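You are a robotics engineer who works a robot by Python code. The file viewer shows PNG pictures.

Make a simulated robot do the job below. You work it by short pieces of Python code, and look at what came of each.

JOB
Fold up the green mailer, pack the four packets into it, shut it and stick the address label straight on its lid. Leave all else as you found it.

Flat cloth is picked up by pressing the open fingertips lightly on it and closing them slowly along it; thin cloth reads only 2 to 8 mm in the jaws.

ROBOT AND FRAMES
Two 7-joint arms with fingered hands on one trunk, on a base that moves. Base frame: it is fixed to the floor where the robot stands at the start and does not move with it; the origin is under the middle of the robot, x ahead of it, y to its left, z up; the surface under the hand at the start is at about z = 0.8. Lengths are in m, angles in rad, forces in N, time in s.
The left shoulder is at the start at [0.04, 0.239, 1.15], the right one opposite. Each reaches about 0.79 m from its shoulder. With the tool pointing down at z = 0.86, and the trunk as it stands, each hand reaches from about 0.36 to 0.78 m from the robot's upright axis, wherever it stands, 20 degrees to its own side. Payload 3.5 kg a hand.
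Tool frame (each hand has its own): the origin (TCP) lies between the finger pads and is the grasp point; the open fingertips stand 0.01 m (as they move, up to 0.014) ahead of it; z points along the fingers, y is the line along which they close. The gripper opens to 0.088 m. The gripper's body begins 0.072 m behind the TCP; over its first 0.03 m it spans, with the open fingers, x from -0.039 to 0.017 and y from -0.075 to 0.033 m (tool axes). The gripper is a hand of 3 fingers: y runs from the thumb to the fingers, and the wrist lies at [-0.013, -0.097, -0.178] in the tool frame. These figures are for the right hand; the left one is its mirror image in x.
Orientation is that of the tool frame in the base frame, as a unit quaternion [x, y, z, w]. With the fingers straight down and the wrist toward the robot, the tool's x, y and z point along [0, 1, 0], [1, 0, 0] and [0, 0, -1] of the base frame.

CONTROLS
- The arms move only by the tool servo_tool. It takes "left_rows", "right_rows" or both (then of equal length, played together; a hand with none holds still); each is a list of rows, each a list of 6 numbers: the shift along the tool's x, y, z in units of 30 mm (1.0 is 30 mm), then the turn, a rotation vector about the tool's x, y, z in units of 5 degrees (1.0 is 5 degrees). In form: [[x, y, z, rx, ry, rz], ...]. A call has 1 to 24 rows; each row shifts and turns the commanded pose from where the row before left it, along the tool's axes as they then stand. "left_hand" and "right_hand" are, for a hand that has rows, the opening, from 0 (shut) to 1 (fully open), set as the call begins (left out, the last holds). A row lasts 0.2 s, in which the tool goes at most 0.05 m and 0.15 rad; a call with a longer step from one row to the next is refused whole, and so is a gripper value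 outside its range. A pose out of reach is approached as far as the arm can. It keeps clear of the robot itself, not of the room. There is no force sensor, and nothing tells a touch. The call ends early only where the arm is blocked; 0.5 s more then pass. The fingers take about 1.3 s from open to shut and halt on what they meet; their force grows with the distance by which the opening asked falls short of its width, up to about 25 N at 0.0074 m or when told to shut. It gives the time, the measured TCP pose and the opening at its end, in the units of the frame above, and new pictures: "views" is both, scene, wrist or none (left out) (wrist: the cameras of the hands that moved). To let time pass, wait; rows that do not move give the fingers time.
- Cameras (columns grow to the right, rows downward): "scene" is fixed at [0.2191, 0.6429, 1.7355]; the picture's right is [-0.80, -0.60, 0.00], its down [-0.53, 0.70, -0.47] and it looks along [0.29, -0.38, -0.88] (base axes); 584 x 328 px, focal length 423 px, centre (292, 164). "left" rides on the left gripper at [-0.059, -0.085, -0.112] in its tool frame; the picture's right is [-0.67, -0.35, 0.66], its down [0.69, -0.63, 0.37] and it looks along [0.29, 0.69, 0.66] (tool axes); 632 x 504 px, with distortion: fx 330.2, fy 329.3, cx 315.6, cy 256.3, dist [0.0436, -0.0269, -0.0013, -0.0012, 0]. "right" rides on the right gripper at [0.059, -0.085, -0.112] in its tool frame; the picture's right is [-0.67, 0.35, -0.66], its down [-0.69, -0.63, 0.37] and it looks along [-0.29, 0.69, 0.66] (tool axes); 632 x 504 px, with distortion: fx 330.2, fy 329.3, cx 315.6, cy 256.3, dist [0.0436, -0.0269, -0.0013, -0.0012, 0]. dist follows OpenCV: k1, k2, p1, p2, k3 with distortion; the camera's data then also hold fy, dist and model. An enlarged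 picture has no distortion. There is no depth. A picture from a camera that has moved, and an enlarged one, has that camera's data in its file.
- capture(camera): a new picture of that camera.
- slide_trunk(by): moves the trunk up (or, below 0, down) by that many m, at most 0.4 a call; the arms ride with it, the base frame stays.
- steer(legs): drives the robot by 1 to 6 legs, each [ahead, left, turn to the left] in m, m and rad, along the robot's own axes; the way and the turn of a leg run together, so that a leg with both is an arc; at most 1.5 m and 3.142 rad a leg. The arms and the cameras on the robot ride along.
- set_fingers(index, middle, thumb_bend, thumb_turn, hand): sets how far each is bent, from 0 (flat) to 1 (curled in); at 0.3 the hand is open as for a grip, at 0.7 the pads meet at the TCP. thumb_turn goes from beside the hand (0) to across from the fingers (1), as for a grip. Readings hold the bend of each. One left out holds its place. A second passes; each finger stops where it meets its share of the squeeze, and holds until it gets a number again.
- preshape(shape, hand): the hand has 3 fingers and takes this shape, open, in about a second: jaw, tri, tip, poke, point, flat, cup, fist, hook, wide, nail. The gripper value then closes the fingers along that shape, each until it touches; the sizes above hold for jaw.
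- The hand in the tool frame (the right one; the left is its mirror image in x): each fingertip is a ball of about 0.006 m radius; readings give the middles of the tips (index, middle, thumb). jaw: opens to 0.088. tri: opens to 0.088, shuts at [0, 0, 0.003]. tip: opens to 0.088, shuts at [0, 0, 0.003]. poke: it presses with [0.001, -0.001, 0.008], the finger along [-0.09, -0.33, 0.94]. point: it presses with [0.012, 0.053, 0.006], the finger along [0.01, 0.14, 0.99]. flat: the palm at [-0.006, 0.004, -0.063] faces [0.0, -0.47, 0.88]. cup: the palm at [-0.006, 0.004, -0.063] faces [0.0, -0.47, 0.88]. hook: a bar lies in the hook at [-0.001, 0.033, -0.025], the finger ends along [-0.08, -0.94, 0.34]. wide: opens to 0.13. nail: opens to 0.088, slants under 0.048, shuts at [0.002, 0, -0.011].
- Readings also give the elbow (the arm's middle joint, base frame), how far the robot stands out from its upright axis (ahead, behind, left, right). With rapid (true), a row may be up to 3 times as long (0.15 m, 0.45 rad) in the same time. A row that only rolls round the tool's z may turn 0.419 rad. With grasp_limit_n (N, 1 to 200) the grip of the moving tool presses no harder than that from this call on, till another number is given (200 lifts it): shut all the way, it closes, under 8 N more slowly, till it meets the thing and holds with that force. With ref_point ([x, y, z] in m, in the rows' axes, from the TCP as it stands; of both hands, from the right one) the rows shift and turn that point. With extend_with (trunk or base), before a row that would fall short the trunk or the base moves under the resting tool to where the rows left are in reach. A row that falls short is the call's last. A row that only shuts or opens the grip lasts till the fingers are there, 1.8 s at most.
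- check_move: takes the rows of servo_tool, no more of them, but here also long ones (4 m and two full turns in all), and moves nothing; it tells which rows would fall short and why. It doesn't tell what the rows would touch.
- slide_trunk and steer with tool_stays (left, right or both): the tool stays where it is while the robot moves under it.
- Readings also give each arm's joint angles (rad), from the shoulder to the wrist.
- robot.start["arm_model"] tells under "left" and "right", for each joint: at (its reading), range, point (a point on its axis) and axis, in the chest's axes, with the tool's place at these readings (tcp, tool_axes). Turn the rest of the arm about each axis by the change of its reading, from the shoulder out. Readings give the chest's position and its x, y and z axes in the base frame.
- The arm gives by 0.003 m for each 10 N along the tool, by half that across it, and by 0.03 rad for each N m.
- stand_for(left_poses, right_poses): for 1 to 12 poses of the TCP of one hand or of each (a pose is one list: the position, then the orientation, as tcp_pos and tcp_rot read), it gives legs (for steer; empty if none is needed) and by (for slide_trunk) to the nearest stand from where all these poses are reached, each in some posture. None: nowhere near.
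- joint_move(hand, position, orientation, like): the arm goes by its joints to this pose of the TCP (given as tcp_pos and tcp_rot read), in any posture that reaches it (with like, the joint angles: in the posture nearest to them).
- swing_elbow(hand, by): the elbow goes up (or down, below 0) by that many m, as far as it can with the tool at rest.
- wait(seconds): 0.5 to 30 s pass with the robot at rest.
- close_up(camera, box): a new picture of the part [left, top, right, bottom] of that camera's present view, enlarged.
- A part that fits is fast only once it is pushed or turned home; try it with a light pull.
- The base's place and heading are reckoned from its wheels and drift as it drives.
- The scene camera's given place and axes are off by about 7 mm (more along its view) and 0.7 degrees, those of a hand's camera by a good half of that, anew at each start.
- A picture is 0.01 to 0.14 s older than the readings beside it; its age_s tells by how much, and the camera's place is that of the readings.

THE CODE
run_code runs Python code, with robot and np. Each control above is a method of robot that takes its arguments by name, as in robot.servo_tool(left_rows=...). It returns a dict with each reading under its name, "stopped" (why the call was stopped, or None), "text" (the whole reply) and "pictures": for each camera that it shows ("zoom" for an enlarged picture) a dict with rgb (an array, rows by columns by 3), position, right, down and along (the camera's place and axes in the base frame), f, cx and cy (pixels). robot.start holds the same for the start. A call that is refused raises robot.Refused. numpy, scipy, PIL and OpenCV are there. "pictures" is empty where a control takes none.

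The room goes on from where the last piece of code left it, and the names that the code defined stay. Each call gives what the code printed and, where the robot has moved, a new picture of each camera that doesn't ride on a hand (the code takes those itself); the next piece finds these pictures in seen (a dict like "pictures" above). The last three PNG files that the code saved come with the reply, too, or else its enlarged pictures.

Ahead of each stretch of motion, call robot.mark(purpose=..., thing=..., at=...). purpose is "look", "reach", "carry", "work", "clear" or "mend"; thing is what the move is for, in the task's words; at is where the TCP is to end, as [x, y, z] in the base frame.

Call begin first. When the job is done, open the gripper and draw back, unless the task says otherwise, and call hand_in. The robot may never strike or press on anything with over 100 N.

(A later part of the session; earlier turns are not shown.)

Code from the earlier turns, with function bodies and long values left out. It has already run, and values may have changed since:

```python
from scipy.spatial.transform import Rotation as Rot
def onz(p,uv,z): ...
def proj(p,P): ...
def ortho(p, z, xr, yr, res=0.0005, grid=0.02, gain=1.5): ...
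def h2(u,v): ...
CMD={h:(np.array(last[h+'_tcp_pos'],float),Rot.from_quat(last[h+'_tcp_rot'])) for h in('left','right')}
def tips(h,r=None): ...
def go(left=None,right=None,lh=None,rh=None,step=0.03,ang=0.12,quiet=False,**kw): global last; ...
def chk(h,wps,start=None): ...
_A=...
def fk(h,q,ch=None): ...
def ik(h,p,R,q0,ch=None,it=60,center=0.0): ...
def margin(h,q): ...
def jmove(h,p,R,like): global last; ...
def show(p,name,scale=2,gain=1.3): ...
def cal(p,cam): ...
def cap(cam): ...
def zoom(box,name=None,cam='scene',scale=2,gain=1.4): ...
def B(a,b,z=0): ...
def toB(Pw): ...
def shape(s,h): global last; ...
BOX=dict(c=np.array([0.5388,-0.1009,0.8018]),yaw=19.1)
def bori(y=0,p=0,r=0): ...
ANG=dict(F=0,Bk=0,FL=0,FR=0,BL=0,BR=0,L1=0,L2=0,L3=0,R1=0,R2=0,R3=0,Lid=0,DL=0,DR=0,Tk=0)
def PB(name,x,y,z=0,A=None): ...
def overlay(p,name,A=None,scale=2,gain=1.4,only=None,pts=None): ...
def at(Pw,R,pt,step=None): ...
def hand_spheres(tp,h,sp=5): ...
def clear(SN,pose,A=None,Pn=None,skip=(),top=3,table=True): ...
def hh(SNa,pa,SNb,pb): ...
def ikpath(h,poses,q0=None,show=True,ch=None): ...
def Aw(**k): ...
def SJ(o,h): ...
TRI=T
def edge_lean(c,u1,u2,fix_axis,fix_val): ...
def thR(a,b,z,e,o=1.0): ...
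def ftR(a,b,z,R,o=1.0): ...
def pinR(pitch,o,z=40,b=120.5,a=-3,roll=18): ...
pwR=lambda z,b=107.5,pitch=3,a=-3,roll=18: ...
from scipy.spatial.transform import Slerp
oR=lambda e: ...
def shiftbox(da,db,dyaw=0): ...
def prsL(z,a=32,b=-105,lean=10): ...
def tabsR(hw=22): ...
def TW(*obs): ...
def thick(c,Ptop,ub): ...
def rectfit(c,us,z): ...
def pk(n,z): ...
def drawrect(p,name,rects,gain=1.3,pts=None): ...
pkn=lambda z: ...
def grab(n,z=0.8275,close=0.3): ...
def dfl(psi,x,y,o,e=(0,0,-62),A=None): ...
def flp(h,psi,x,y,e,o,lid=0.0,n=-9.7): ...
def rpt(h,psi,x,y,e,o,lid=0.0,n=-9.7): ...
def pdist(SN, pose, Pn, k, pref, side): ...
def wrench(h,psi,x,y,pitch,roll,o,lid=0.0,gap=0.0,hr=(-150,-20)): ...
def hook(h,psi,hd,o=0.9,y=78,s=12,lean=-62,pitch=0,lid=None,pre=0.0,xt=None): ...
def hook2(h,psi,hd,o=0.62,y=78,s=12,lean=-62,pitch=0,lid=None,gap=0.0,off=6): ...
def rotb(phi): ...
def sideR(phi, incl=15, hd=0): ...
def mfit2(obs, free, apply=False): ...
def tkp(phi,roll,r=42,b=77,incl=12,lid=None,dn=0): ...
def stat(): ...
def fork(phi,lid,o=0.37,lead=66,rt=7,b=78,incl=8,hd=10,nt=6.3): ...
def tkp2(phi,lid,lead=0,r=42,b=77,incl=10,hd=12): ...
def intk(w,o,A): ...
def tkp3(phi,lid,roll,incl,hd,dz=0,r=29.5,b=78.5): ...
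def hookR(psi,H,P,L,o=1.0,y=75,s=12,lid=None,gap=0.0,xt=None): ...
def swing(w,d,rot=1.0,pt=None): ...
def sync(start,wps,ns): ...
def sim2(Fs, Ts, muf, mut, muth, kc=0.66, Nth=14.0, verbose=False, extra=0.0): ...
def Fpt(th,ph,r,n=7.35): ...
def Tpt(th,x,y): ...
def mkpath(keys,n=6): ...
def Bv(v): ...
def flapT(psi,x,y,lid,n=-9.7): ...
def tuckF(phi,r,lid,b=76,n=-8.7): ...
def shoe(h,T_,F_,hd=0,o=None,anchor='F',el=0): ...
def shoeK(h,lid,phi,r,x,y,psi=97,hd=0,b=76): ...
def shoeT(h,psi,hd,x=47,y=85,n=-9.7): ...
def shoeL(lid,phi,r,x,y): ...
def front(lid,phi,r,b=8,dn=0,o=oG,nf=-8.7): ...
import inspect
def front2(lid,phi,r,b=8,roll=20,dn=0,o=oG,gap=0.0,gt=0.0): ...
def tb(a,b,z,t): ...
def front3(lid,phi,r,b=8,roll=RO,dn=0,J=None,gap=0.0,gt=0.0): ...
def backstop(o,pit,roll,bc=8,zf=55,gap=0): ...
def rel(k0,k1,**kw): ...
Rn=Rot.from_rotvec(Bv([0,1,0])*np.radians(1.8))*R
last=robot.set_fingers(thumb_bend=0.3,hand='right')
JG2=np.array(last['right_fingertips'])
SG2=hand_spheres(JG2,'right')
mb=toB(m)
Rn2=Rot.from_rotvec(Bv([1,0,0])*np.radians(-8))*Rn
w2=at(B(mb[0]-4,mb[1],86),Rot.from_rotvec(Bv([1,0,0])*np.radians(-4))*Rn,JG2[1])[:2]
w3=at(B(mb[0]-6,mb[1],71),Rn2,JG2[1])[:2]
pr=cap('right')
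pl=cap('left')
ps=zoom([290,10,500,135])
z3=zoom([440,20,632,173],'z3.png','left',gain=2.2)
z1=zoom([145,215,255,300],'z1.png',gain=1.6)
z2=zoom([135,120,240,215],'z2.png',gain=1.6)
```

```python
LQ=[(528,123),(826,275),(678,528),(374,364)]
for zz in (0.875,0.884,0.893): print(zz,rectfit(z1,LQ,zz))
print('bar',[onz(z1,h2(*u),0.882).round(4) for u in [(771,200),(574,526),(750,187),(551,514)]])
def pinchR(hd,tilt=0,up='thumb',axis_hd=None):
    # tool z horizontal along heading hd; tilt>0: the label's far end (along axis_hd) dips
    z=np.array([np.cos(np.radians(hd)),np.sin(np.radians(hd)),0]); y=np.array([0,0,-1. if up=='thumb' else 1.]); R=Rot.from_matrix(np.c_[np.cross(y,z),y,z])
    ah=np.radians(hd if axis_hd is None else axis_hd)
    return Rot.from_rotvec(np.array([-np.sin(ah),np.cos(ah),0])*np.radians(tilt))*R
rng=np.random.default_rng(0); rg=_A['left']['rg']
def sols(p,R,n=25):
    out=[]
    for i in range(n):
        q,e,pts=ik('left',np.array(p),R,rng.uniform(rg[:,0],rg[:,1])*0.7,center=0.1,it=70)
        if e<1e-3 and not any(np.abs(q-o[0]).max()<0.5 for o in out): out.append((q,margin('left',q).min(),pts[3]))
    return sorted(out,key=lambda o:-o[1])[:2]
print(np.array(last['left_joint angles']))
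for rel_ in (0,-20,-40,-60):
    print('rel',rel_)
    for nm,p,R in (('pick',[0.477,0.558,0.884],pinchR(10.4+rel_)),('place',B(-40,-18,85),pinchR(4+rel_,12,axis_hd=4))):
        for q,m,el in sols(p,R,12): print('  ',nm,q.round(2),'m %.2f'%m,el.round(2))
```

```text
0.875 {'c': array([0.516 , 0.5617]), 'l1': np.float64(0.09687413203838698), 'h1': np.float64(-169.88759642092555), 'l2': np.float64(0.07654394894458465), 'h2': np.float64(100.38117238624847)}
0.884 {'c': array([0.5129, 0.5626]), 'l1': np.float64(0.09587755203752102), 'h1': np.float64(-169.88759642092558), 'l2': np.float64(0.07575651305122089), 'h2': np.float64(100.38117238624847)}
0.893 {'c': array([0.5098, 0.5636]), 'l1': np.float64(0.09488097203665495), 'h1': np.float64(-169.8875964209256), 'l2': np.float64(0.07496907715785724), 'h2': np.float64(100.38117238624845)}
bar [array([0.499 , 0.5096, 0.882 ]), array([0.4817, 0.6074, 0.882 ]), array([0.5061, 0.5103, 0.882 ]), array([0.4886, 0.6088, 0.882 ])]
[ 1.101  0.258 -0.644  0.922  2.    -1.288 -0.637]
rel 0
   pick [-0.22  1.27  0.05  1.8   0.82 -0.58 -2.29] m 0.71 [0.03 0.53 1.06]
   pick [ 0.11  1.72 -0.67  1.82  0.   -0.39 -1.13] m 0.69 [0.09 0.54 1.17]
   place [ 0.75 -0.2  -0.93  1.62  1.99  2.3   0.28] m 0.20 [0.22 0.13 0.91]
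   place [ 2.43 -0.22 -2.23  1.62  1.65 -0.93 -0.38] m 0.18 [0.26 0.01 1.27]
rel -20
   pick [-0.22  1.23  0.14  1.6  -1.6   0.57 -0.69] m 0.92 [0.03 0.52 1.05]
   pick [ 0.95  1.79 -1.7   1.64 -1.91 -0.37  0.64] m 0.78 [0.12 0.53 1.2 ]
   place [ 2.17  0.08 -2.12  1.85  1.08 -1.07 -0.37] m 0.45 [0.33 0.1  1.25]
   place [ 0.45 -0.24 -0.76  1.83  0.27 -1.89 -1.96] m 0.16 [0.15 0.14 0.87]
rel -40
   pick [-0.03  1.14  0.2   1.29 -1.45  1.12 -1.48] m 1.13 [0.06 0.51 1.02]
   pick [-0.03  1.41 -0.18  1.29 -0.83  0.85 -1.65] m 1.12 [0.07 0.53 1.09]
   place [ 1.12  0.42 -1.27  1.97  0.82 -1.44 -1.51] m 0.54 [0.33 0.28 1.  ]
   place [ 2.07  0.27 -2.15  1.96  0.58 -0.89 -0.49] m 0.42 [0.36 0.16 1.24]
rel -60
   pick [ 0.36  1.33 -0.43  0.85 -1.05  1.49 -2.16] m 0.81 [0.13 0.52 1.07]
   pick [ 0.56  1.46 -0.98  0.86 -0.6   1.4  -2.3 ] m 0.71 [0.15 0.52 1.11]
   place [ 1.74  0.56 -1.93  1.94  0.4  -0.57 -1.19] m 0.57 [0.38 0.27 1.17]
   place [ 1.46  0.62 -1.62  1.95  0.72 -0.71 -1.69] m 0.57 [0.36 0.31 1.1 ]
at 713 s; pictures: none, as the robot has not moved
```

```python
LB=dict(c=np.array([0.5129,0.5626,0.884]),hd=10.25,L=0.096,W=0.076)
def LP(u,v,z=0):
    h=np.radians(LB['hd']); return LB['c']+np.array([np.cos(h)*u-np.sin(h)*v,np.sin(h)*u+np.cos(h)*v,z])/1000
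REL=-30
Rp=pinchR(LB['hd']+REL); pick=(LP(-38,4),Rp); pre=(LP(-38-45,4+22,2),Rp)
p0,Rl0=CMD['left']; sL=Slerp([0,1],Rot.concatenate([Rl0,Rp])); print(np.degrees((Rl0.inv()*Rp).magnitude()),p0,pre[0])
WL=[(p0+Bv([0.014,0.008,0.012]),Rl0),(np.array([0.565,0.03,0.93]),sL(0.12)),(np.array([0.50,0.25,0.96]),sL(0.5)),(np.array([0.42,0.48,0.93]),sL(0.92)),pre]
PLs=sync(CMD['left'],WL,[1,3,7,7,3])
Q=ikpath('left',PLs+[pick],show=False)
for w,q in list(zip(PLs+[pick],Q))[::2]+[(pick,Q[-1])]:
    t,S,pts,axs=fk('left',q); print(w[0].round(2),q.round(2),'m %.2f'%margin('left',q).min(),'elb',pts[3].round(2),'wr',pts[5].round(2),'e %.3f'%np.linalg.norm(t-w[0]))
Rq=pinchR(BOX['yaw']+REL,17,axis_hd=BOX['yaw']); place=(B(-35,-16,94),Rq)
P2=sync(pick,[(pick[0]+[-0.03,0,0.05],Rp),(np.array([0.45,0.25,0.95]),Slerp([0,1],Rot.concatenate([Rp,Rq]))(0.5)),(place[0]+[0,0,0.04],Rq),place],[2,8,8,2])
Q2=ikpath('left',P2,q0=Q[-1],show=False); print()
for w,q in list(zip(P2,Q2))[1::2]:
    t,S,pts,axs=fk('left',q); print(w[0].round(2),q.round(2),'m %.2f'%margin('left',q).min(),'elb',pts[3].round(2),'wr',pts[5].round(2),'e %.3f'%np.linalg.norm(t-w[0]))
r=chk('left',WL+[pick,P2[1],P2[9],P2[17],place])
print(_A['left']['rg'].round(2))
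```

```text
150.78244228422474 [ 0.558  -0.0558  0.8475] [0.4266 0.5734 0.886 ]
[ 0.57 -0.05  0.86] [ 1.13  0.25 -0.59  0.85  2.03 -1.36 -0.65] m 0.65 elb [0.34 0.24 1.  ] wr [0.59 0.11 0.99] e 0.000
[0.57 0.   0.91] [ 1.12  0.41 -0.56  1.12  2.02 -1.53 -0.56] m 0.81 elb [0.34 0.28 1.01] wr [0.58 0.14 1.06] e 0.000
[0.56 0.06 0.93] [ 1.09  0.56 -0.54  1.35  2.04 -1.68 -0.57] m 0.82 elb [0.33 0.33 1.02] wr [0.56 0.18 1.1 ] e 0.000
[0.54 0.12 0.94] [ 1.02  0.73 -0.53  1.58  2.05 -1.76 -0.67] m 0.81 elb [0.31 0.38 1.03] wr [0.52 0.22 1.12] e 0.000
[0.52 0.19 0.95] [ 0.92  0.92 -0.48  1.79  2.03 -1.78 -0.85] m 0.73 elb [0.27 0.43 1.04] wr [0.48 0.26 1.14] e 0.000
[0.5  0.25 0.96] [ 0.76  1.1  -0.38  1.96  1.99 -1.74 -1.11] m 0.55 elb [0.23 0.48 1.05] wr [0.44 0.3  1.15] e 0.000
[0.48 0.32 0.95] [ 0.43  1.22 -0.14  2.1   1.84 -1.6  -1.51] m 0.41 elb [0.15 0.51 1.05] wr [0.38 0.36 1.13] e 0.000
[0.45 0.38 0.94] [ 0.02  1.19  0.2   2.15  1.7  -1.45 -2.03] m 0.37 elb [0.07 0.52 1.03] wr [0.33 0.42 1.1 ] e 0.000
[0.43 0.45 0.93] [-0.21  0.97  0.48  2.08  1.68 -1.37 -2.67] m 0.33 elb [0.   0.49 0.99] wr [0.28 0.48 1.07] e 0.000
[0.42 0.51 0.92] [ 0.45  0.24  1.2   1.89  1.8  -2.59 -3.  ] m 0.00 elb [0.17 0.33 0.87] wr [0.26 0.55 1.03] e 0.000
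[0.43 0.57 0.89] [ 0.55  0.37  1.37  1.67  1.97 -2.86 -3.  ] m 0.00 elb [0.19 0.36 0.9 ] wr [0.25 0.61 1.02] e 0.034
[0.47 0.56 0.88] [ 0.66  0.35  1.34  1.64  1.85 -2.86 -3.  ] m 0.00 elb [0.22 0.35 0.91] wr [0.29 0.6  1.03] e 0.047

[0.44 0.56 0.93] [ 0.63  0.38  1.35  1.69  1.92 -2.86 -3.  ] m 0.00 elb [0.22 0.36 0.91] wr [0.27 0.61 1.05] e 0.014
[0.45 0.48 0.94] [ 0.55  0.2   1.2   1.94  1.83 -2.7  -3.  ] m 0.00 elb [0.19 0.31 0.88] wr [0.28 0.53 1.04] e 0.000
[0.45 0.4  0.94] [ 0.35  0.16  0.88  2.16  1.72 -2.43 -2.91] m 0.10 elb [0.14 0.3  0.86] wr [0.28 0.46 1.05] e 0.000
[0.45 0.33 0.95] [ 0.21  0.21  0.56  2.32  1.56 -2.21 -2.74] m 0.19 elb [0.1  0.31 0.85] wr [0.29 0.38 1.06] e 0.000
[0.45 0.25 0.95] [ 0.18  0.35  0.22  2.42  1.39 -2.06 -2.49] m 0.09 elb [0.1  0.34 0.86] wr [0.3  0.31 1.07] e 0.000
[0.45 0.16 0.95] [ 0.3   0.43 -0.16  2.44  1.2  -2.03 -2.17] m 0.07 elb [0.14 0.35 0.88] wr [0.3  0.22 1.07] e 0.000
[0.45 0.08 0.94] [ 0.5   0.39 -0.48  2.37  1.08 -2.08 -1.88] m 0.14 elb [0.19 0.33 0.89] wr [0.31 0.14 1.07] e 0.000
[ 0.45 -0.01  0.94] [ 0.7   0.27 -0.71  2.2   1.03 -2.11 -1.66] m 0.31 elb [0.24 0.27 0.9 ] wr [0.32 0.05 1.07] e 0.000
[ 0.45 -0.1   0.94] [ 0.9   0.13 -0.87  1.96  1.   -2.04 -1.53] m 0.53 elb [0.28 0.22 0.93] wr [ 0.32 -0.03  1.08] e 0.000
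[ 0.45 -0.1   0.9 ] [ 0.9   0.2  -0.98  1.92  0.9  -1.85 -1.54] m 0.60 elb [0.29 0.24 0.94] wr [ 0.32 -0.03  1.04] e 0.000
left hand would fall short: row 5, 6, 7 (row 5: joint 6, 7 at its end (1 is at the shoulder); short by 0.048 m and 0.105 rad; another posture of the arm reaches the last pose; with extend_with the robot looks for a place from which the rows are in reach)
left fingertips at the last pose, as now bent (base frame): [[0.452, -0.098, 0.865], [0.446, -0.11, 0.866], [0.467, -0.101, 0.926]]
[[-1.15  2.97]
 [-0.4   2.57]
 [-2.57  2.57]
 [ 0.03  2.51]
 [-2.86  2.86]
 [-2.86  2.86]
 [-3.    3.  ]]
at 713 s; pictures: scene
```

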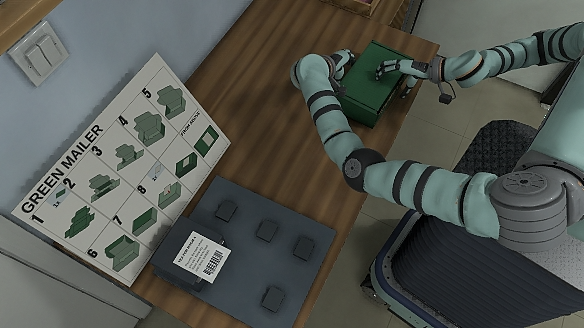

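```python
for REL in (-30,-40):
  Rp=pinchR(LB['hd']+REL); pick=(LP(-38,4),Rp); Rq=pinchR(BOX['yaw']+REL,17,axis_hd=BOX['yaw']); place=(B(-35,-16,94),Rq)
  P2=sync(pick,[(pick[0]+[-0.03,0,0.05],Rp),(np.array([0.48,0.25,0.95]),Slerp([0,1],Rot.concatenate([Rp,Rq]))(0.5)),(place[0]+[0,0,0.04],Rq),place],[2,8,8,2])
  out=[]
  for i in range(30):
    q,e,pts=ik('left',pick[0],Rp,rng.uniform(rg[:,0],rg[:,1])*0.8,center=0.1,it=70)
    if e<1e-3 and not any(np.abs(q-o).max()<0.8 for o in out): out.append(q)
  for q in out:
    Q2=np.array(ikpath('left',P2,q0=q,show=False)); e=max(np.linalg.norm(fk('left',qq)[0]-w[0]) for qq,w in zip(Q2,P2))
    print(REL,q.round(2),'elb',fk('left',q)[2][3].round(2),'->',Q2[-1].round(2),'minmargin %.2f e %.3f maxstep %.2f'%(min(margin('left',qq).min() for qq in Q2),e,np.abs(np.diff(Q2,axis=0)).max()))
```

```text
-30 [-0.07  1.59 -0.39  1.46 -0.3   0.49 -1.71] elb [0.07 0.54 1.14] -> [-1.15  2.57  1.24  2.31  1.17 -0.56 -1.58] minmargin 0.00 e 0.192 maxstep 0.86
-30 [ 1.58  0.74  2.52  1.47 -0.31 -1.96  1.36] elb [0.34 0.38 1.15] -> [ 1.94 -0.4   2.57  0.62 -1.36 -1.11  3.  ] minmargin 0.00 e 0.183 maxstep 0.57
-30 [ 0.86  1.76 -1.62  1.49  0.51  0.57 -2.37] elb [0.12 0.53 1.19] -> [ 1.38  0.41 -1.42  1.93  1.02 -1.51 -1.15] minmargin 0.11 e 0.000 maxstep 0.43
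-30 [ 0.99  0.33  1.77  1.49  1.07 -2.56  2.45] elb [0.3  0.32 0.97] -> [ 1.94 -0.4   2.57  0.62 -1.36 -1.11  3.  ] minmargin 0.00 e 0.183 maxstep 0.57
-30 [-0.09  1.01  0.34  1.46 -1.72  1.04 -1.17] elb [0.04 0.5  0.99] -> [ 1.83  0.38 -1.83  1.93 -2.77  1.14  1.68] minmargin 0.00 e 0.018 maxstep 0.74
-30 [ 0.14  0.65  0.72  1.47  1.72 -1.58  2.67] elb [0.08 0.43 0.92] -> [-1.15  2.57  0.94  2.36  2.86  0.45  2.26] minmargin 0.00 e 0.196 maxstep 0.81
-30 [ 1.45  1.71 -2.34  1.48 -2.05 -0.68  0.91] elb [0.15 0.52 1.21] -> [ 1.83  0.38 -1.83  1.93 -2.77  1.14  1.68] minmargin 0.00 e 0.019 maxstep 0.48
-30 [ 1.13  0.37  1.93  1.49  1.96  2.53 -2.9 ] elb [0.32 0.32 1.  ] -> [ 0.49 -0.2  -0.64  1.9   2.42  1.95 -0.22] minmargin 0.07 e 0.000 maxstep 0.42
-30 [ 0.57  1.75 -1.27  1.49 -2.48 -0.53  1.15] elb [0.11 0.53 1.18] -> [ 1.83  0.38 -1.83  1.93 -2.77  1.14  1.68] minmargin 0.00 e 0.019 maxstep 0.62
-40 [ 0.04  0.95  0.43  1.29 -1.83  1.37 -1.51] elb [0.07 0.49 0.98] -> [ 1.49  0.51 -1.55  1.96 -2.85  1.18  1.21] minmargin 0.01 e 0.000 maxstep 0.23
-40 [-0.05  1.36 -0.08  1.29 -0.97  0.91 -1.61] elb [0.06 0.53 1.07] -> [ 1.49  0.51 -1.55  1.96 -2.85  1.18  1.21] minmargin 0.01 e 0.000 maxstep 0.66
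-40 [-0.04  1.16  0.18  1.29  2.33 -1.1   2.24] elb [0.06 0.52 1.03] -> [ 2.34  0.1  -2.43  1.96  2.86  0.68  3.  ] minmargin 0.00 e 0.013 maxstep 2.43
-40 [ 1.13  1.69 -1.97  1.32 -2.35 -0.86  1.17] elb [0.15 0.53 1.19] -> [-1.15  2.57  1.18  2.32 -2.39  0.46  1.31] minmargin 0.00 e 0.185 maxstep 1.64
-40 [ 1.42  0.68  2.37  1.31 -0.04 -2.26  1.6 ] elb [0.34 0.38 1.1 ] -> [ 2.04 -0.4   2.57  1.25 -0.63 -1.54  2.22] minmargin 0.00 e 0.160 maxstep 0.34
-40 [ 0.31  1.65 -0.89  1.31 -2.85 -0.77  1.47] elb [0.1  0.54 1.15] -> [-1.15  2.57  1.18  2.32 -2.39  0.46  1.31] minmargin 0.00 e 0.185 maxstep 0.90
-40 [ 0.64  0.44  1.33  1.32  2.8   2.46 -2.4 ] elb [0.22 0.37 0.92] -> [ 0.42 -0.24 -0.53  1.93  2.58  1.89 -0.46] minmargin 0.08 e 0.000 maxstep 0.18
-40 [ 0.82  1.7  -1.55  1.32  0.19  0.81 -2.3 ] elb [0.13 0.53 1.18] -> [ 1.49  0.51 -1.55  1.96 -2.85  1.17  1.21] minmargin 0.01 e 0.000 maxstep 1.06
at 713 s; pictures: none, as the robot has not moved
```

```python
def fam(p,R,n=60):
    out=[]
    for i in range(n):
        q,e,pts=ik('left',np.array(p),R,rng.uniform(rg[:,0],rg[:,1])*0.85,center=0.0,it=50)
        if e<1e-3 and margin('left',q).min()>0.25 and pts[3][2]>0.9 and pts[3][1]>0.15: out.append(q)
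    return np.array(out)
qc=np.array(last['left_joint angles'])
for REL in (-25,-35,-45,-55):
    Rp=pinchR(LB['hd']+REL); Rq=pinchR(BOX['yaw']+REL,18,axis_hd=BOX['yaw'])
    Fa=fam(LP(-38,4),Rp); Fb=fam(B(-35,-16,96),Rq)
    C=[(np.linalg.norm(a-qc)*0.5+np.linalg.norm(a-b),i,j) for i,a in enumerate(Fa) for j,b in enumerate(Fb)]; C.sort()
    print(REL,len(Fa),len(Fb))
    for c,i,j in C[:1]+[x for x in C if fk('left',Fa[x[1]])[2][3][2]<1.05][:1]:
        a,b=Fa[i],Fb[j]; path=np.array([fk('left',a+(b-a)*t)[0] for t in np.linspace(0,1,11)])
        print('  c %.1f'%c,a.round(2),fk('left',a)[2][3].round(2),b.round(2),fk('left',b)[2][3].round(2),'z',path[:,2].min().round(2),path[:,2].max().round(2),'xmax',path[:,0].max().round(2))
```

```text
-25 22 7
  c 4.7 [ 0.19  1.73 -0.81  1.55  0.37  0.37 -2.14] [0.09 0.54 1.17] [ 1.14  0.28 -1.17  1.89  1.03 -1.83 -1.23] [0.33 0.24 0.99] z 0.76 0.9 xmax 0.56
  c 6.5 [ 0.02  0.74  0.59  1.54  1.69 -1.32  2.73] [0.05 0.45 0.93] [ 1.3   0.34 -1.31  1.9   1.08 -1.7  -1.12] [0.35 0.24 1.04] z 0.86 0.9 xmax 0.54
-35 29 6
  c 4.7 [ 1.07  1.73 -1.87  1.41  0.43  0.72 -2.4 ] [0.14 0.53 1.19] [ 1.87  0.42 -1.88  1.95  0.91 -0.99 -0.89] [0.38 0.21 1.2 ] z 0.84 0.9 xmax 0.6
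  c 6.4 [-0.02  0.97  0.39  1.38  2.04 -1.21  2.46] [0.05 0.49 0.98] [ 0.94  0.28 -1.    1.94  0.96 -1.72 -1.61] [0.3  0.26 0.95] z 0.77 0.9 xmax 0.49
-45 19 7
  c 4.7 [ 0.97  1.66 -1.75  1.22  0.15  0.97 -2.37] [0.15 0.53 1.17] [ 1.44  0.55 -1.5   1.97  0.94 -1.08 -1.46] [0.37 0.29 1.09] z 0.83 0.9 xmax 0.6
  c 6.2 [ 0.02  1.22  0.07  1.19 -1.28  1.17 -1.67] [0.07 0.52 1.04] [ 1.33  0.54 -1.39  1.97  0.97 -1.16 -1.54] [0.36 0.3  1.07] z 0.88 0.97 xmax 0.65
-55 22 8
  c 4.9 [ 1.11  1.55 -1.98  1.    0.06  1.28 -2.52] [0.18 0.52 1.16] [ 1.5   0.63 -1.59  1.95  0.91 -0.76 -1.66] [0.37 0.3  1.12] z 0.84 0.9 xmax 0.61
  c 6.3 [ 0.2   1.22 -0.04  0.97 -1.34  1.46 -1.97] [0.11 0.52 1.04] [ 1.5   0.63 -1.59  1.95  0.91 -0.76 -1.66] [0.37 0.3  1.12] z 0.88 1.01 xmax 0.65
at 713 s; pictures: none, as the robot has not moved
```

```python
for REL in (0,-8,-15):
    Rp=pinchR(LB['hd']+REL); pick=(LP(-38,12),Rp); pre=(LP(-38-45,12+6,2),Rp); Rq=pinchR(BOX['yaw']+REL,18,axis_hd=BOX['yaw']); place=(B(-35,-8,95),Rq)
    sL=Slerp([0,1],Rot.concatenate([Rl0,Rp]))
    WL=[(p0+Bv([0.014,0.008,0.012]),Rl0),(np.array([0.565,0.03,0.93]),sL(0.12)),(np.array([0.52,0.25,0.96]),sL(0.55)),(np.array([0.44,0.48,0.93]),sL(0.95)),pre]
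    PLs=sync(CMD['left'],WL,[1,3,7,7,3]); Q=np.array(ikpath('left',PLs+[pick],show=False))
    P2=sync(pick,[(pick[0]+[-0.02,0,0.05],Rp),(np.array([0.50,0.25,0.95]),Slerp([0,1],Rot.concatenate([Rp,Rq]))(0.5)),(place[0]+[0,0,0.04],Rq),place],[2,8,8,2])
    Q2=np.array(ikpath('left',P2,q0=Q[-1],show=False))
    print(REL,'pick',Q[-1].round(2),fk('left',Q[-1])[2][3].round(2),'m %.2f'%min(margin('left',q).min() for q in Q),'step %.2f'%np.abs(np.diff(Q,axis=0)).max(),'place',Q2[-1].round(2),fk('left',Q2[-1])[2][3].round(2),'m %.2f'%min(margin('left',q).min() for q in Q2),'step %.2f'%np.abs(np.diff(Q2,axis=0)).max())
    r=chk('left',WL+[pick,P2[1],P2[9],P2[17],place])
```

```text
0 pick [-0.13  1.63 -0.36  1.79  0.21 -0.35 -1.45] [0.07 0.54 1.15] m 0.27 step 0.54 place [-1.15  2.57  1.36  2.33  1.4  -0.93 -1.2 ] [0.25 0.41 1.27] m 0.00 step 0.45
every row is in reach
left fingertips at the last pose, as now bent (base frame): [[0.449, -0.088, 0.867], [0.45, -0.102, 0.866], [0.468, -0.093, 0.927]]
-8 pick [-0.22  1.58 -0.23  1.71  0.61 -0.14 -2.09] [0.06 0.54 1.14] m 0.30 step 0.35 place [ 1.44  0.22 -1.4   1.77  1.3  -1.96 -0.71] [0.36 0.19 1.07] m 0.16 step 0.31
every row is in reach
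left fingertips at the last pose, as now bent (base frame): [[0.449, -0.088, 0.866], [0.448, -0.102, 0.866], [0.467, -0.093, 0.927]]
-15 pick [-0.05  1.7  -0.52  1.64  0.82  0.12 -2.39] [0.08 0.54 1.17] m 0.27 step 0.53 place [ 1.33  0.27 -1.32  1.84  1.18 -1.91 -0.89] [0.35 0.22 1.04] m 0.16 step 0.55
every row is in reach
left fingertips at the last pose, as now bent (base frame): [[0.45, -0.089, 0.866], [0.447, -0.102, 0.866], [0.467, -0.093, 0.927]]
at 713 s; pictures: scene
```

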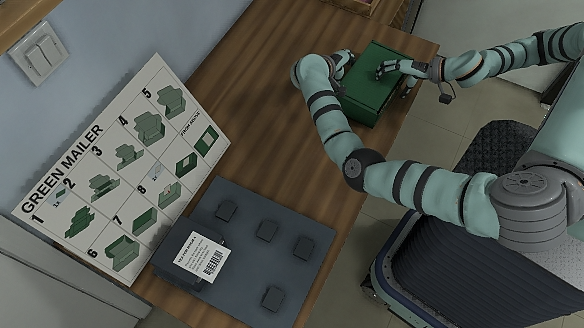

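```python
p,R=CMD['right']; w4=(p+[0,0,-0.0035],R); w5=(p+Bv([0,-0.003,0.014]),R)
robot.mark(purpose='work',thing='lid of the green mailer',at=w4[0].tolist())
go(right=[w4,w4],step=0.045,ang=0.149); print(toB(tips('right')).round(1))
za=zoom([440,20,632,173],'za.png','left',gain=2.2)
robot.mark(purpose='clear',thing='lid of the green mailer',at=w5[0].tolist())
go(right=sync(CMD['right'],[w5],[2]),step=0.045,ang=0.149); print(toB(tips('right')).round(1))
zb=zoom([440,20,632,173],'zb.png','left',gain=2.2)
pr=cap('right'); show(pr,'r.png',2,2.0)
```

```text
right tcp [ 0.4424 -0.0803  0.86  ] err mm [ 0.8 -0.2  1.8] ang [ 0.3 -0.1  0.1] w 0.0681 bend [0.47, 0.44, 0.35, 1.0]
[[-17.   12.1  70.2]
 [-10.8  -1.8  70.2]
 [-90.2  -2.   33.4]]
right tcp [ 0.4434 -0.083   0.8764] err mm [1.6 0.1 0.7] ang [ 0.3  0.3 -0.1] w 0.067 bend [0.47, 0.47, 0.34, 1.0]
[[-16.1   9.3  86.4]
 [-13.2  -5.7  84.9]
 [-87.2  -5.2  50.1]]
at 714 s; pictures: scene, za.png, zb.png, r.png
```

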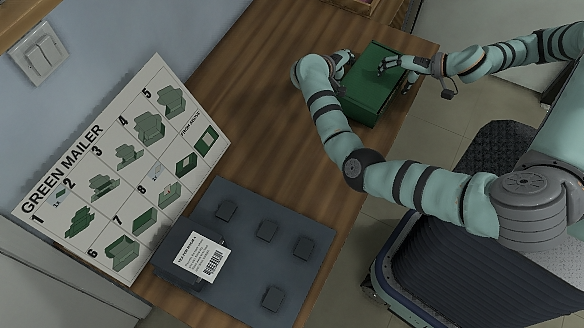

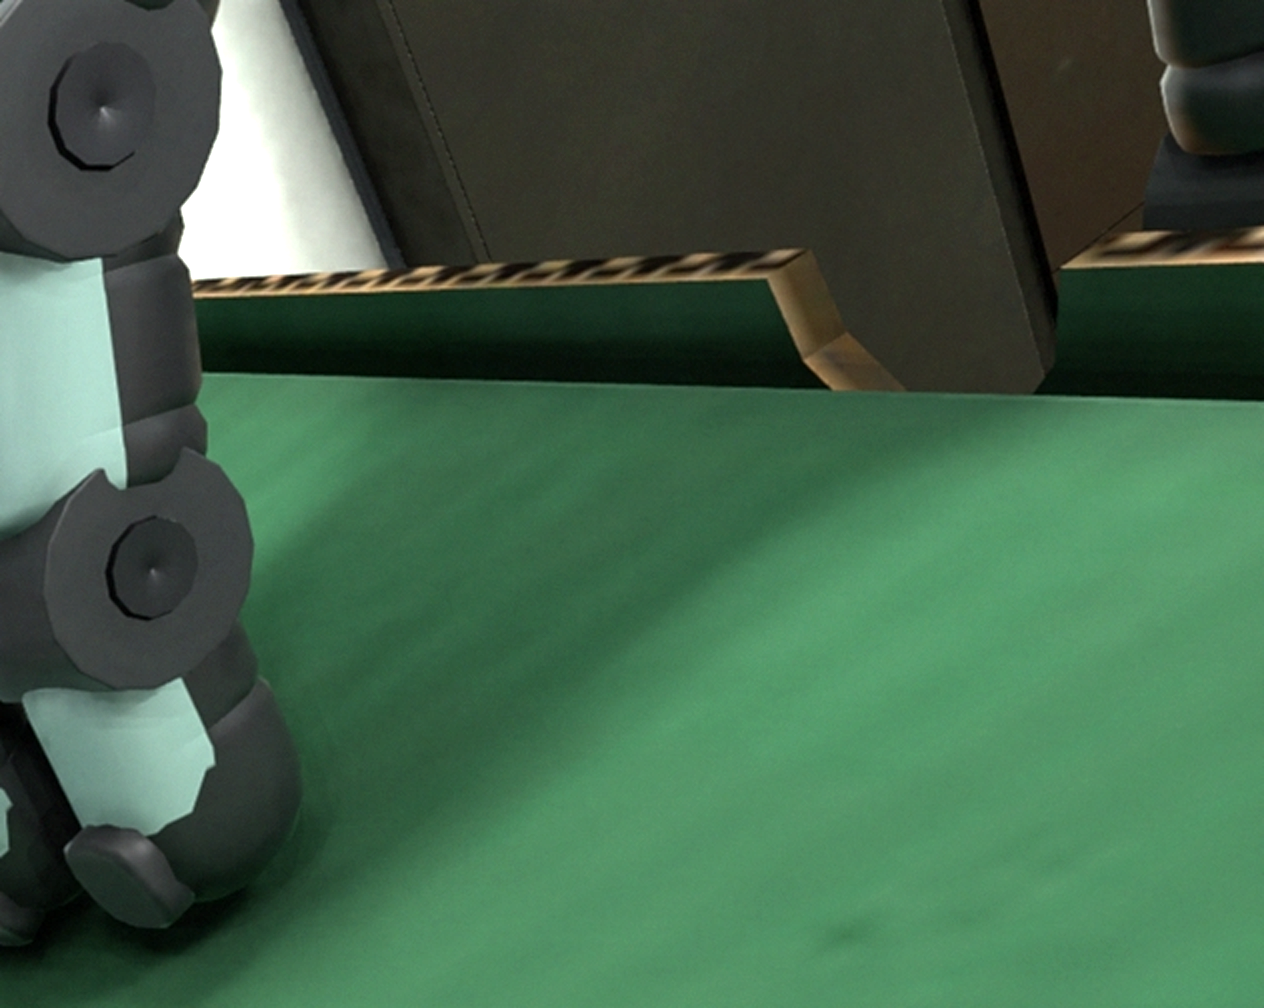

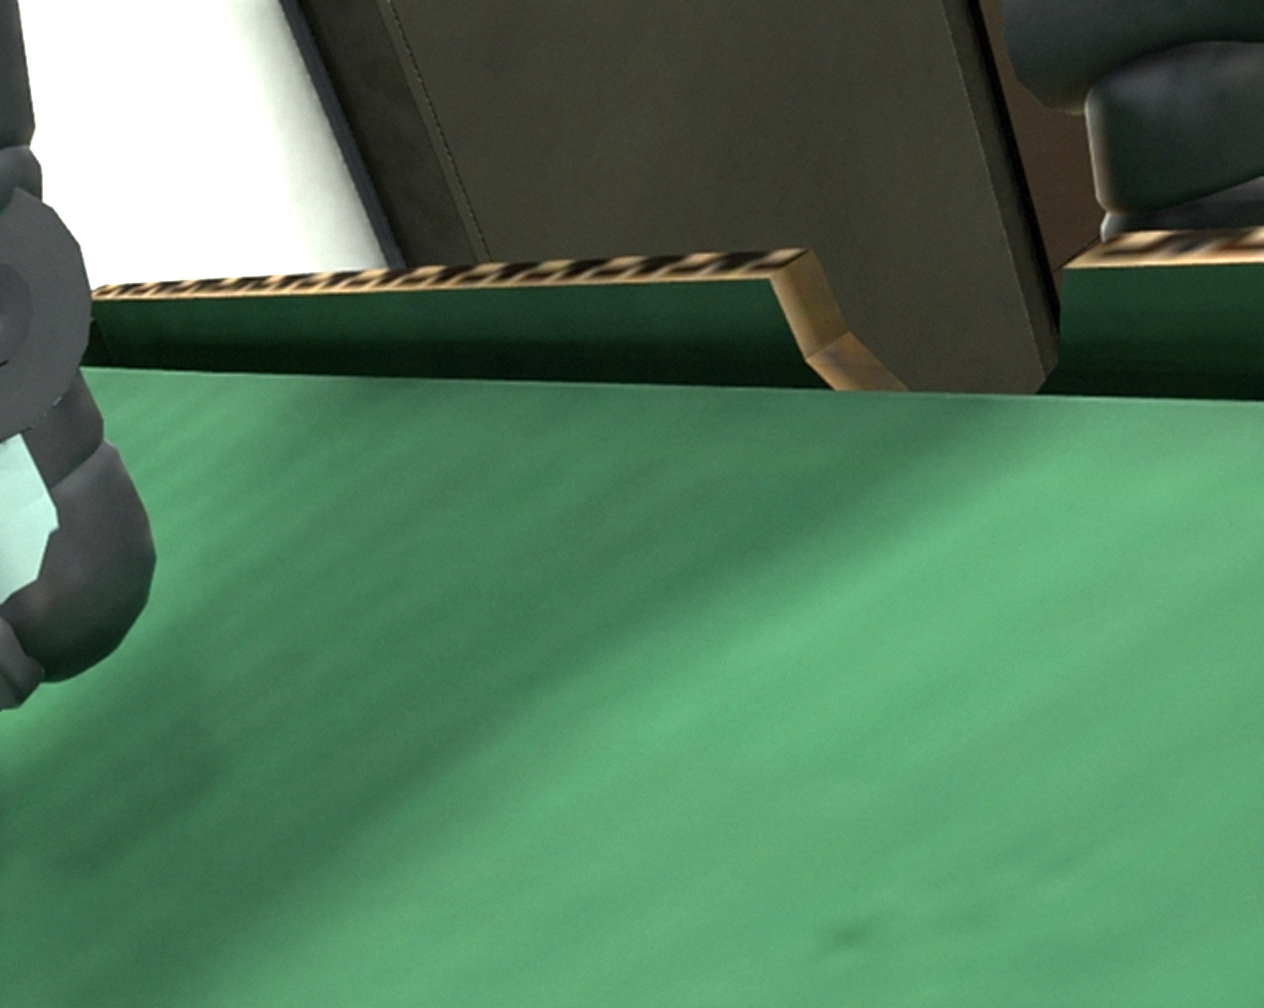

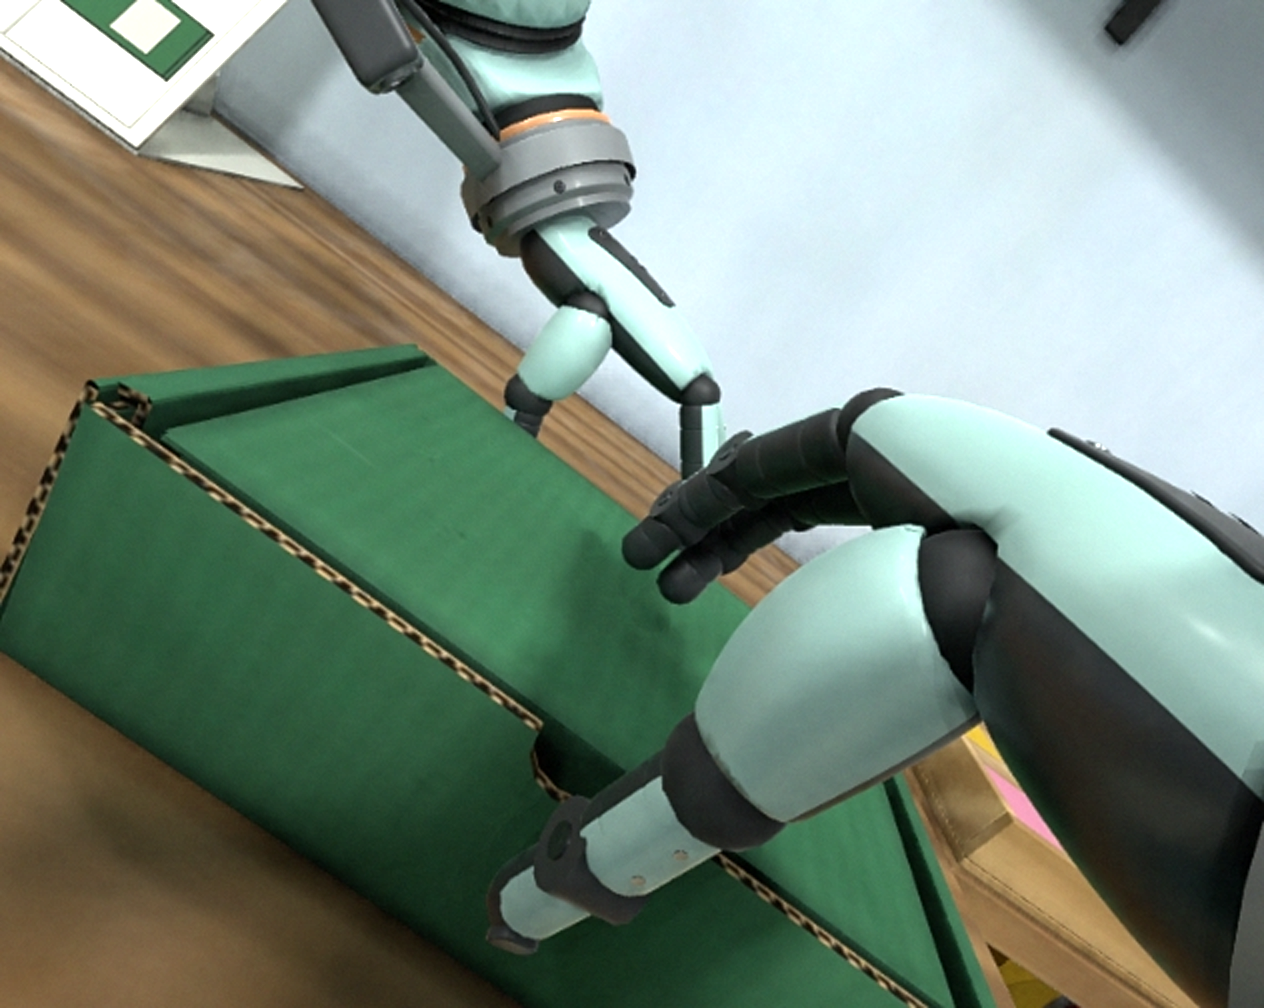

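```python
ANG['Lid']=93.7; ANG['Tk']=82
REL=-3
Rp=pinchR(LB['hd']+REL); pre=(LP(-38-40,12+2,2),Rp)
p0,Rl0=CMD['left']; sL=Slerp([0,1],Rot.concatenate([Rl0,Rp]))
WL=[(p0+Bv([0.012,0.010,0.014]),Rl0),(np.array([0.565,0.03,0.925]),sL(0.14)),(np.array([0.52,0.25,0.955]),sL(0.55)),(np.array([0.44,0.48,0.925]),sL(0.93)),pre]
PLs=sync(CMD['left'],WL,[1,3,8,8,4])
pr0,Rr0=CMD['right']; Rw=bori(75,18,0); sR=Slerp([0,1],Rot.concatenate([Rr0,Rw])); wait_=(B(25,-85,135),Rw)
PRs=sync(CMD['right'],[(pr0+Bv([-0.005,-0.01,0.045]),sR(0.1)),(B(-15,-65,140),sR(0.55)),wait_],[3,5,5])
SL=SJ(0.6,'left'); SR=hand_spheres(np.array(last['right_fingertips']),'right')
print([clear(SL,w,top=1)[0][0] for w in PLs]); print([clear(SR,w,top=1)[0][0] for w in PRs]); print([hh(SL,a,SR,b)[0] for a,b in zip(PLs,PRs)])
print(max(np.degrees((a[1].inv()*b[1]).magnitude()) for a,b in zip(PLs,PLs[1:])))
r1=chk('left',PLs); r2=chk('right',PRs)
```

```text
[4.4, 6.9, 23.4, 48.4, 48.5, 54.9, 69.7, 89.6, 113.5, 123.1, 124.1, 125.4, 119.6, 114.1, 108.8, 103.5, 97.3, 91.5, 86.1, 81.1, 71.0, 60.3, 49.7, 39.2]
[13.4, 19.8, 31.3, 31.1, 33.3, 37.7, 42.7, 44.2, 43.8, 44.5, 45.5, 46.9, 48.8]
[88.7, 91.1, 97.1, 105.6, 121.4, 145.3, 174.6, 207.0, 232.4, 260.0, 289.4, 320.4, 352.8]
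7.017317890826011
every row is in reach
left fingertips at the last pose, as now bent (base frame): [[0.435, 0.567, 0.856], [0.436, 0.553, 0.855], [0.434, 0.561, 0.919]]
every row is in reach
right fingertips at the last pose, as now bent (base frame): [[0.52, -0.134, 0.944], [0.534, -0.136, 0.944], [0.514, -0.212, 0.921]]
at 714 s; pictures: scene
```

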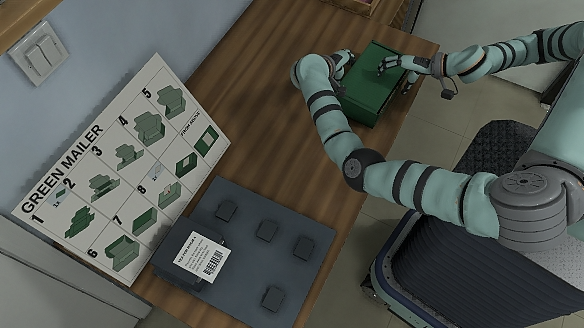

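```python
robot.mark(purpose='reach',thing='address label',at=pre[0].tolist())
go(left=PLs,right=PRs,lh=0.25,step=0.045,ang=0.149)
print(last['left_joint angles'],last['left_elbow'],np.array(last['left_fingertips']))
pl=cap('left'); drawrect(pl,'l.png',[(LB['c'][:2],LB['L'],LB['W'],LB['hd'],LB['c'][2])],gain=1.0)
pr=cap('right'); overlay(pr,'r.png',gain=1.5,only=['Lid','F','L2','R2'])
```

```text
left tcp [0.4317 0.5615 0.8867] err mm [-2.  -1.   0.7] ang [0.  0.2 0.5] w 0.0311 bend [0.55, 0.55, 0.56, 1.0]
right tcp [ 0.5202 -0.1646  0.9351] err mm [ 2.2  0.2 -1.7] ang [ 0.2  0.3 -0. ] w 0.0659 bend [0.47, 0.47, 0.36, 1.0]
[-0.534, 1.445, 0.134, 1.894, 0.552, -0.361, -1.998] [0.0027, 0.5373, 1.1257] [[-0.005   0.0207  0.0026]
 [ 0.0089  0.0221  0.004 ]
 [ 0.0002 -0.0235  0.0025]]
at 720 s; pictures: scene, l.png, r.png
```

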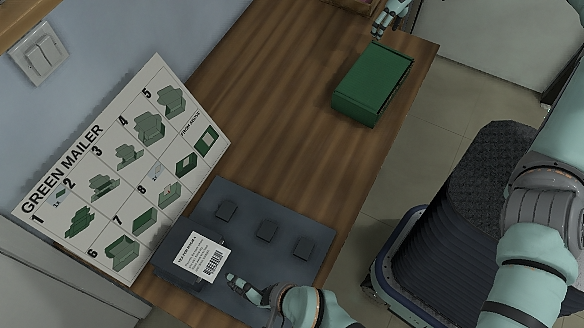

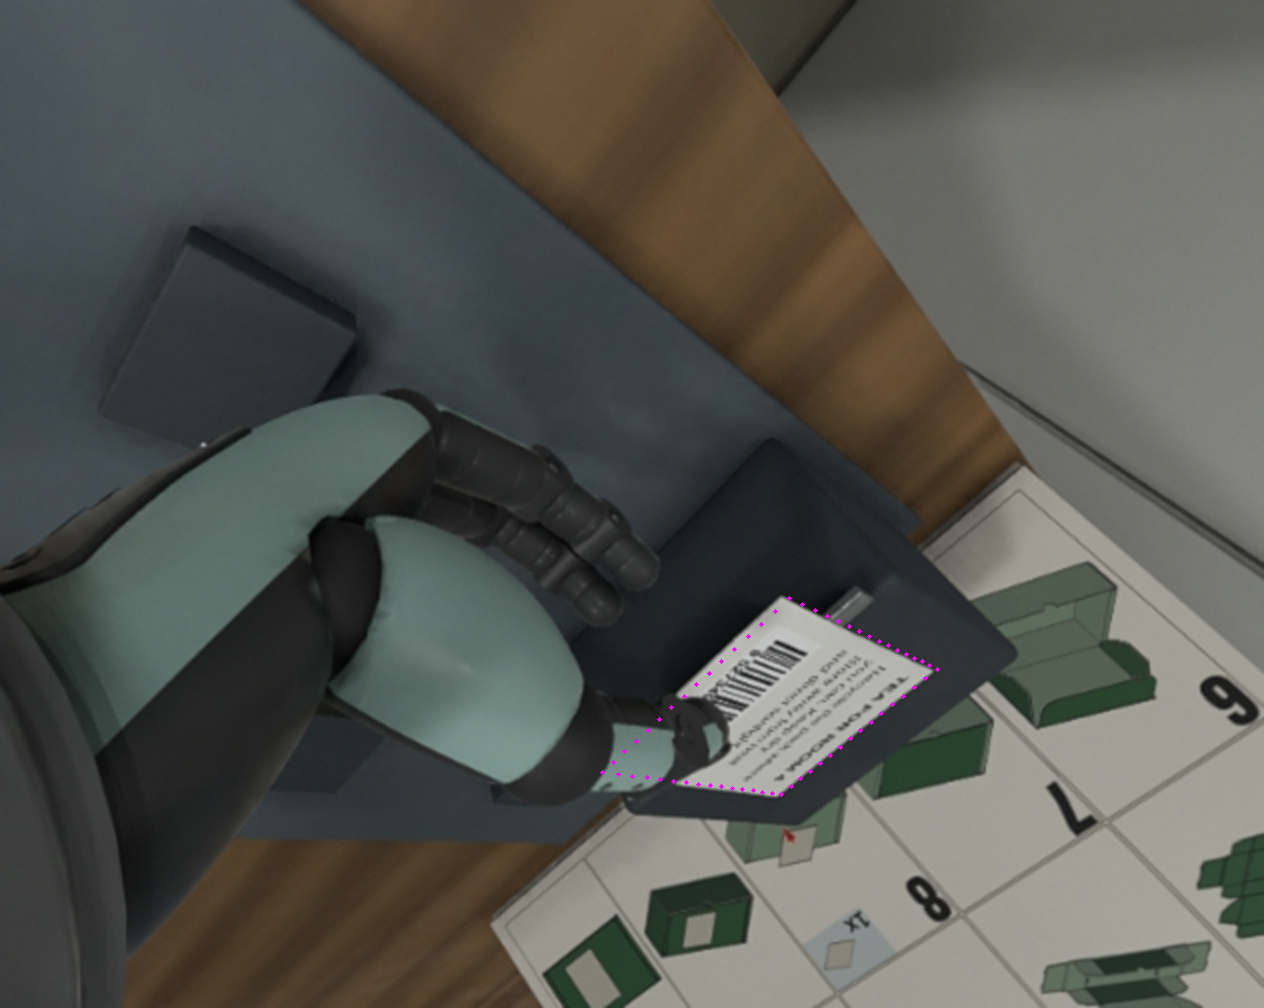

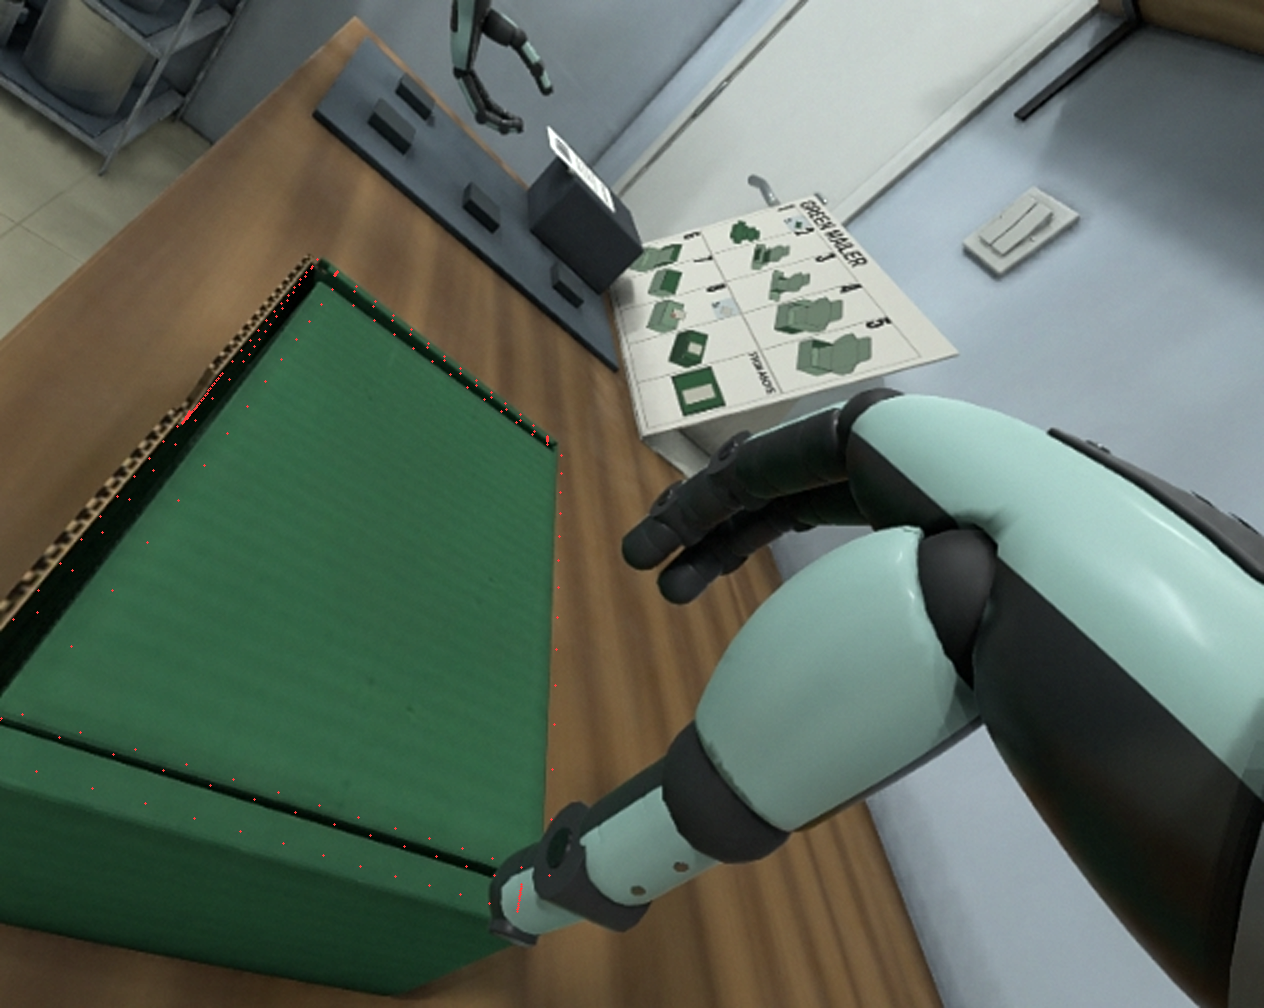

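```python
zr=zoom([220,20,340,116],'zr.png','right',gain=1.2); zl=zoom([320,270,490,406],'zl.png','left',gain=1.2); zs=zoom([160,222,270,307],'zs.png',gain=1.2)
C=[LP(48,-38),LP(-48,-38),LP(-48,38),LP(48,38)]
for z_ in (zr,zl,zs): print((proj(z_,np.array(C))*2+0.5).round(0).tolist(),(proj(z_,tips('left'))*2+0.5).round(0).tolist())
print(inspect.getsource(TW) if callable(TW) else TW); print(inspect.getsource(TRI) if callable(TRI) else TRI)
```

```text
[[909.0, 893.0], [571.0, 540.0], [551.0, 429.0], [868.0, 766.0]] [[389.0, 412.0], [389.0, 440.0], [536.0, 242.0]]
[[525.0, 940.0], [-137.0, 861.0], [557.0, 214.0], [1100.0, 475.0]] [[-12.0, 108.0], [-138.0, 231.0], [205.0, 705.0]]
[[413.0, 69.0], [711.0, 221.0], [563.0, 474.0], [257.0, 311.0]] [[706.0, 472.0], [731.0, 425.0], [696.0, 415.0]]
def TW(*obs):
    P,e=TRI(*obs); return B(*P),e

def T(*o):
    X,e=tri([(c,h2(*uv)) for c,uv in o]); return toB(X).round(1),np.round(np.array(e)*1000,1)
at 720 s; pictures: zr.png, zl.png, zs.png
```

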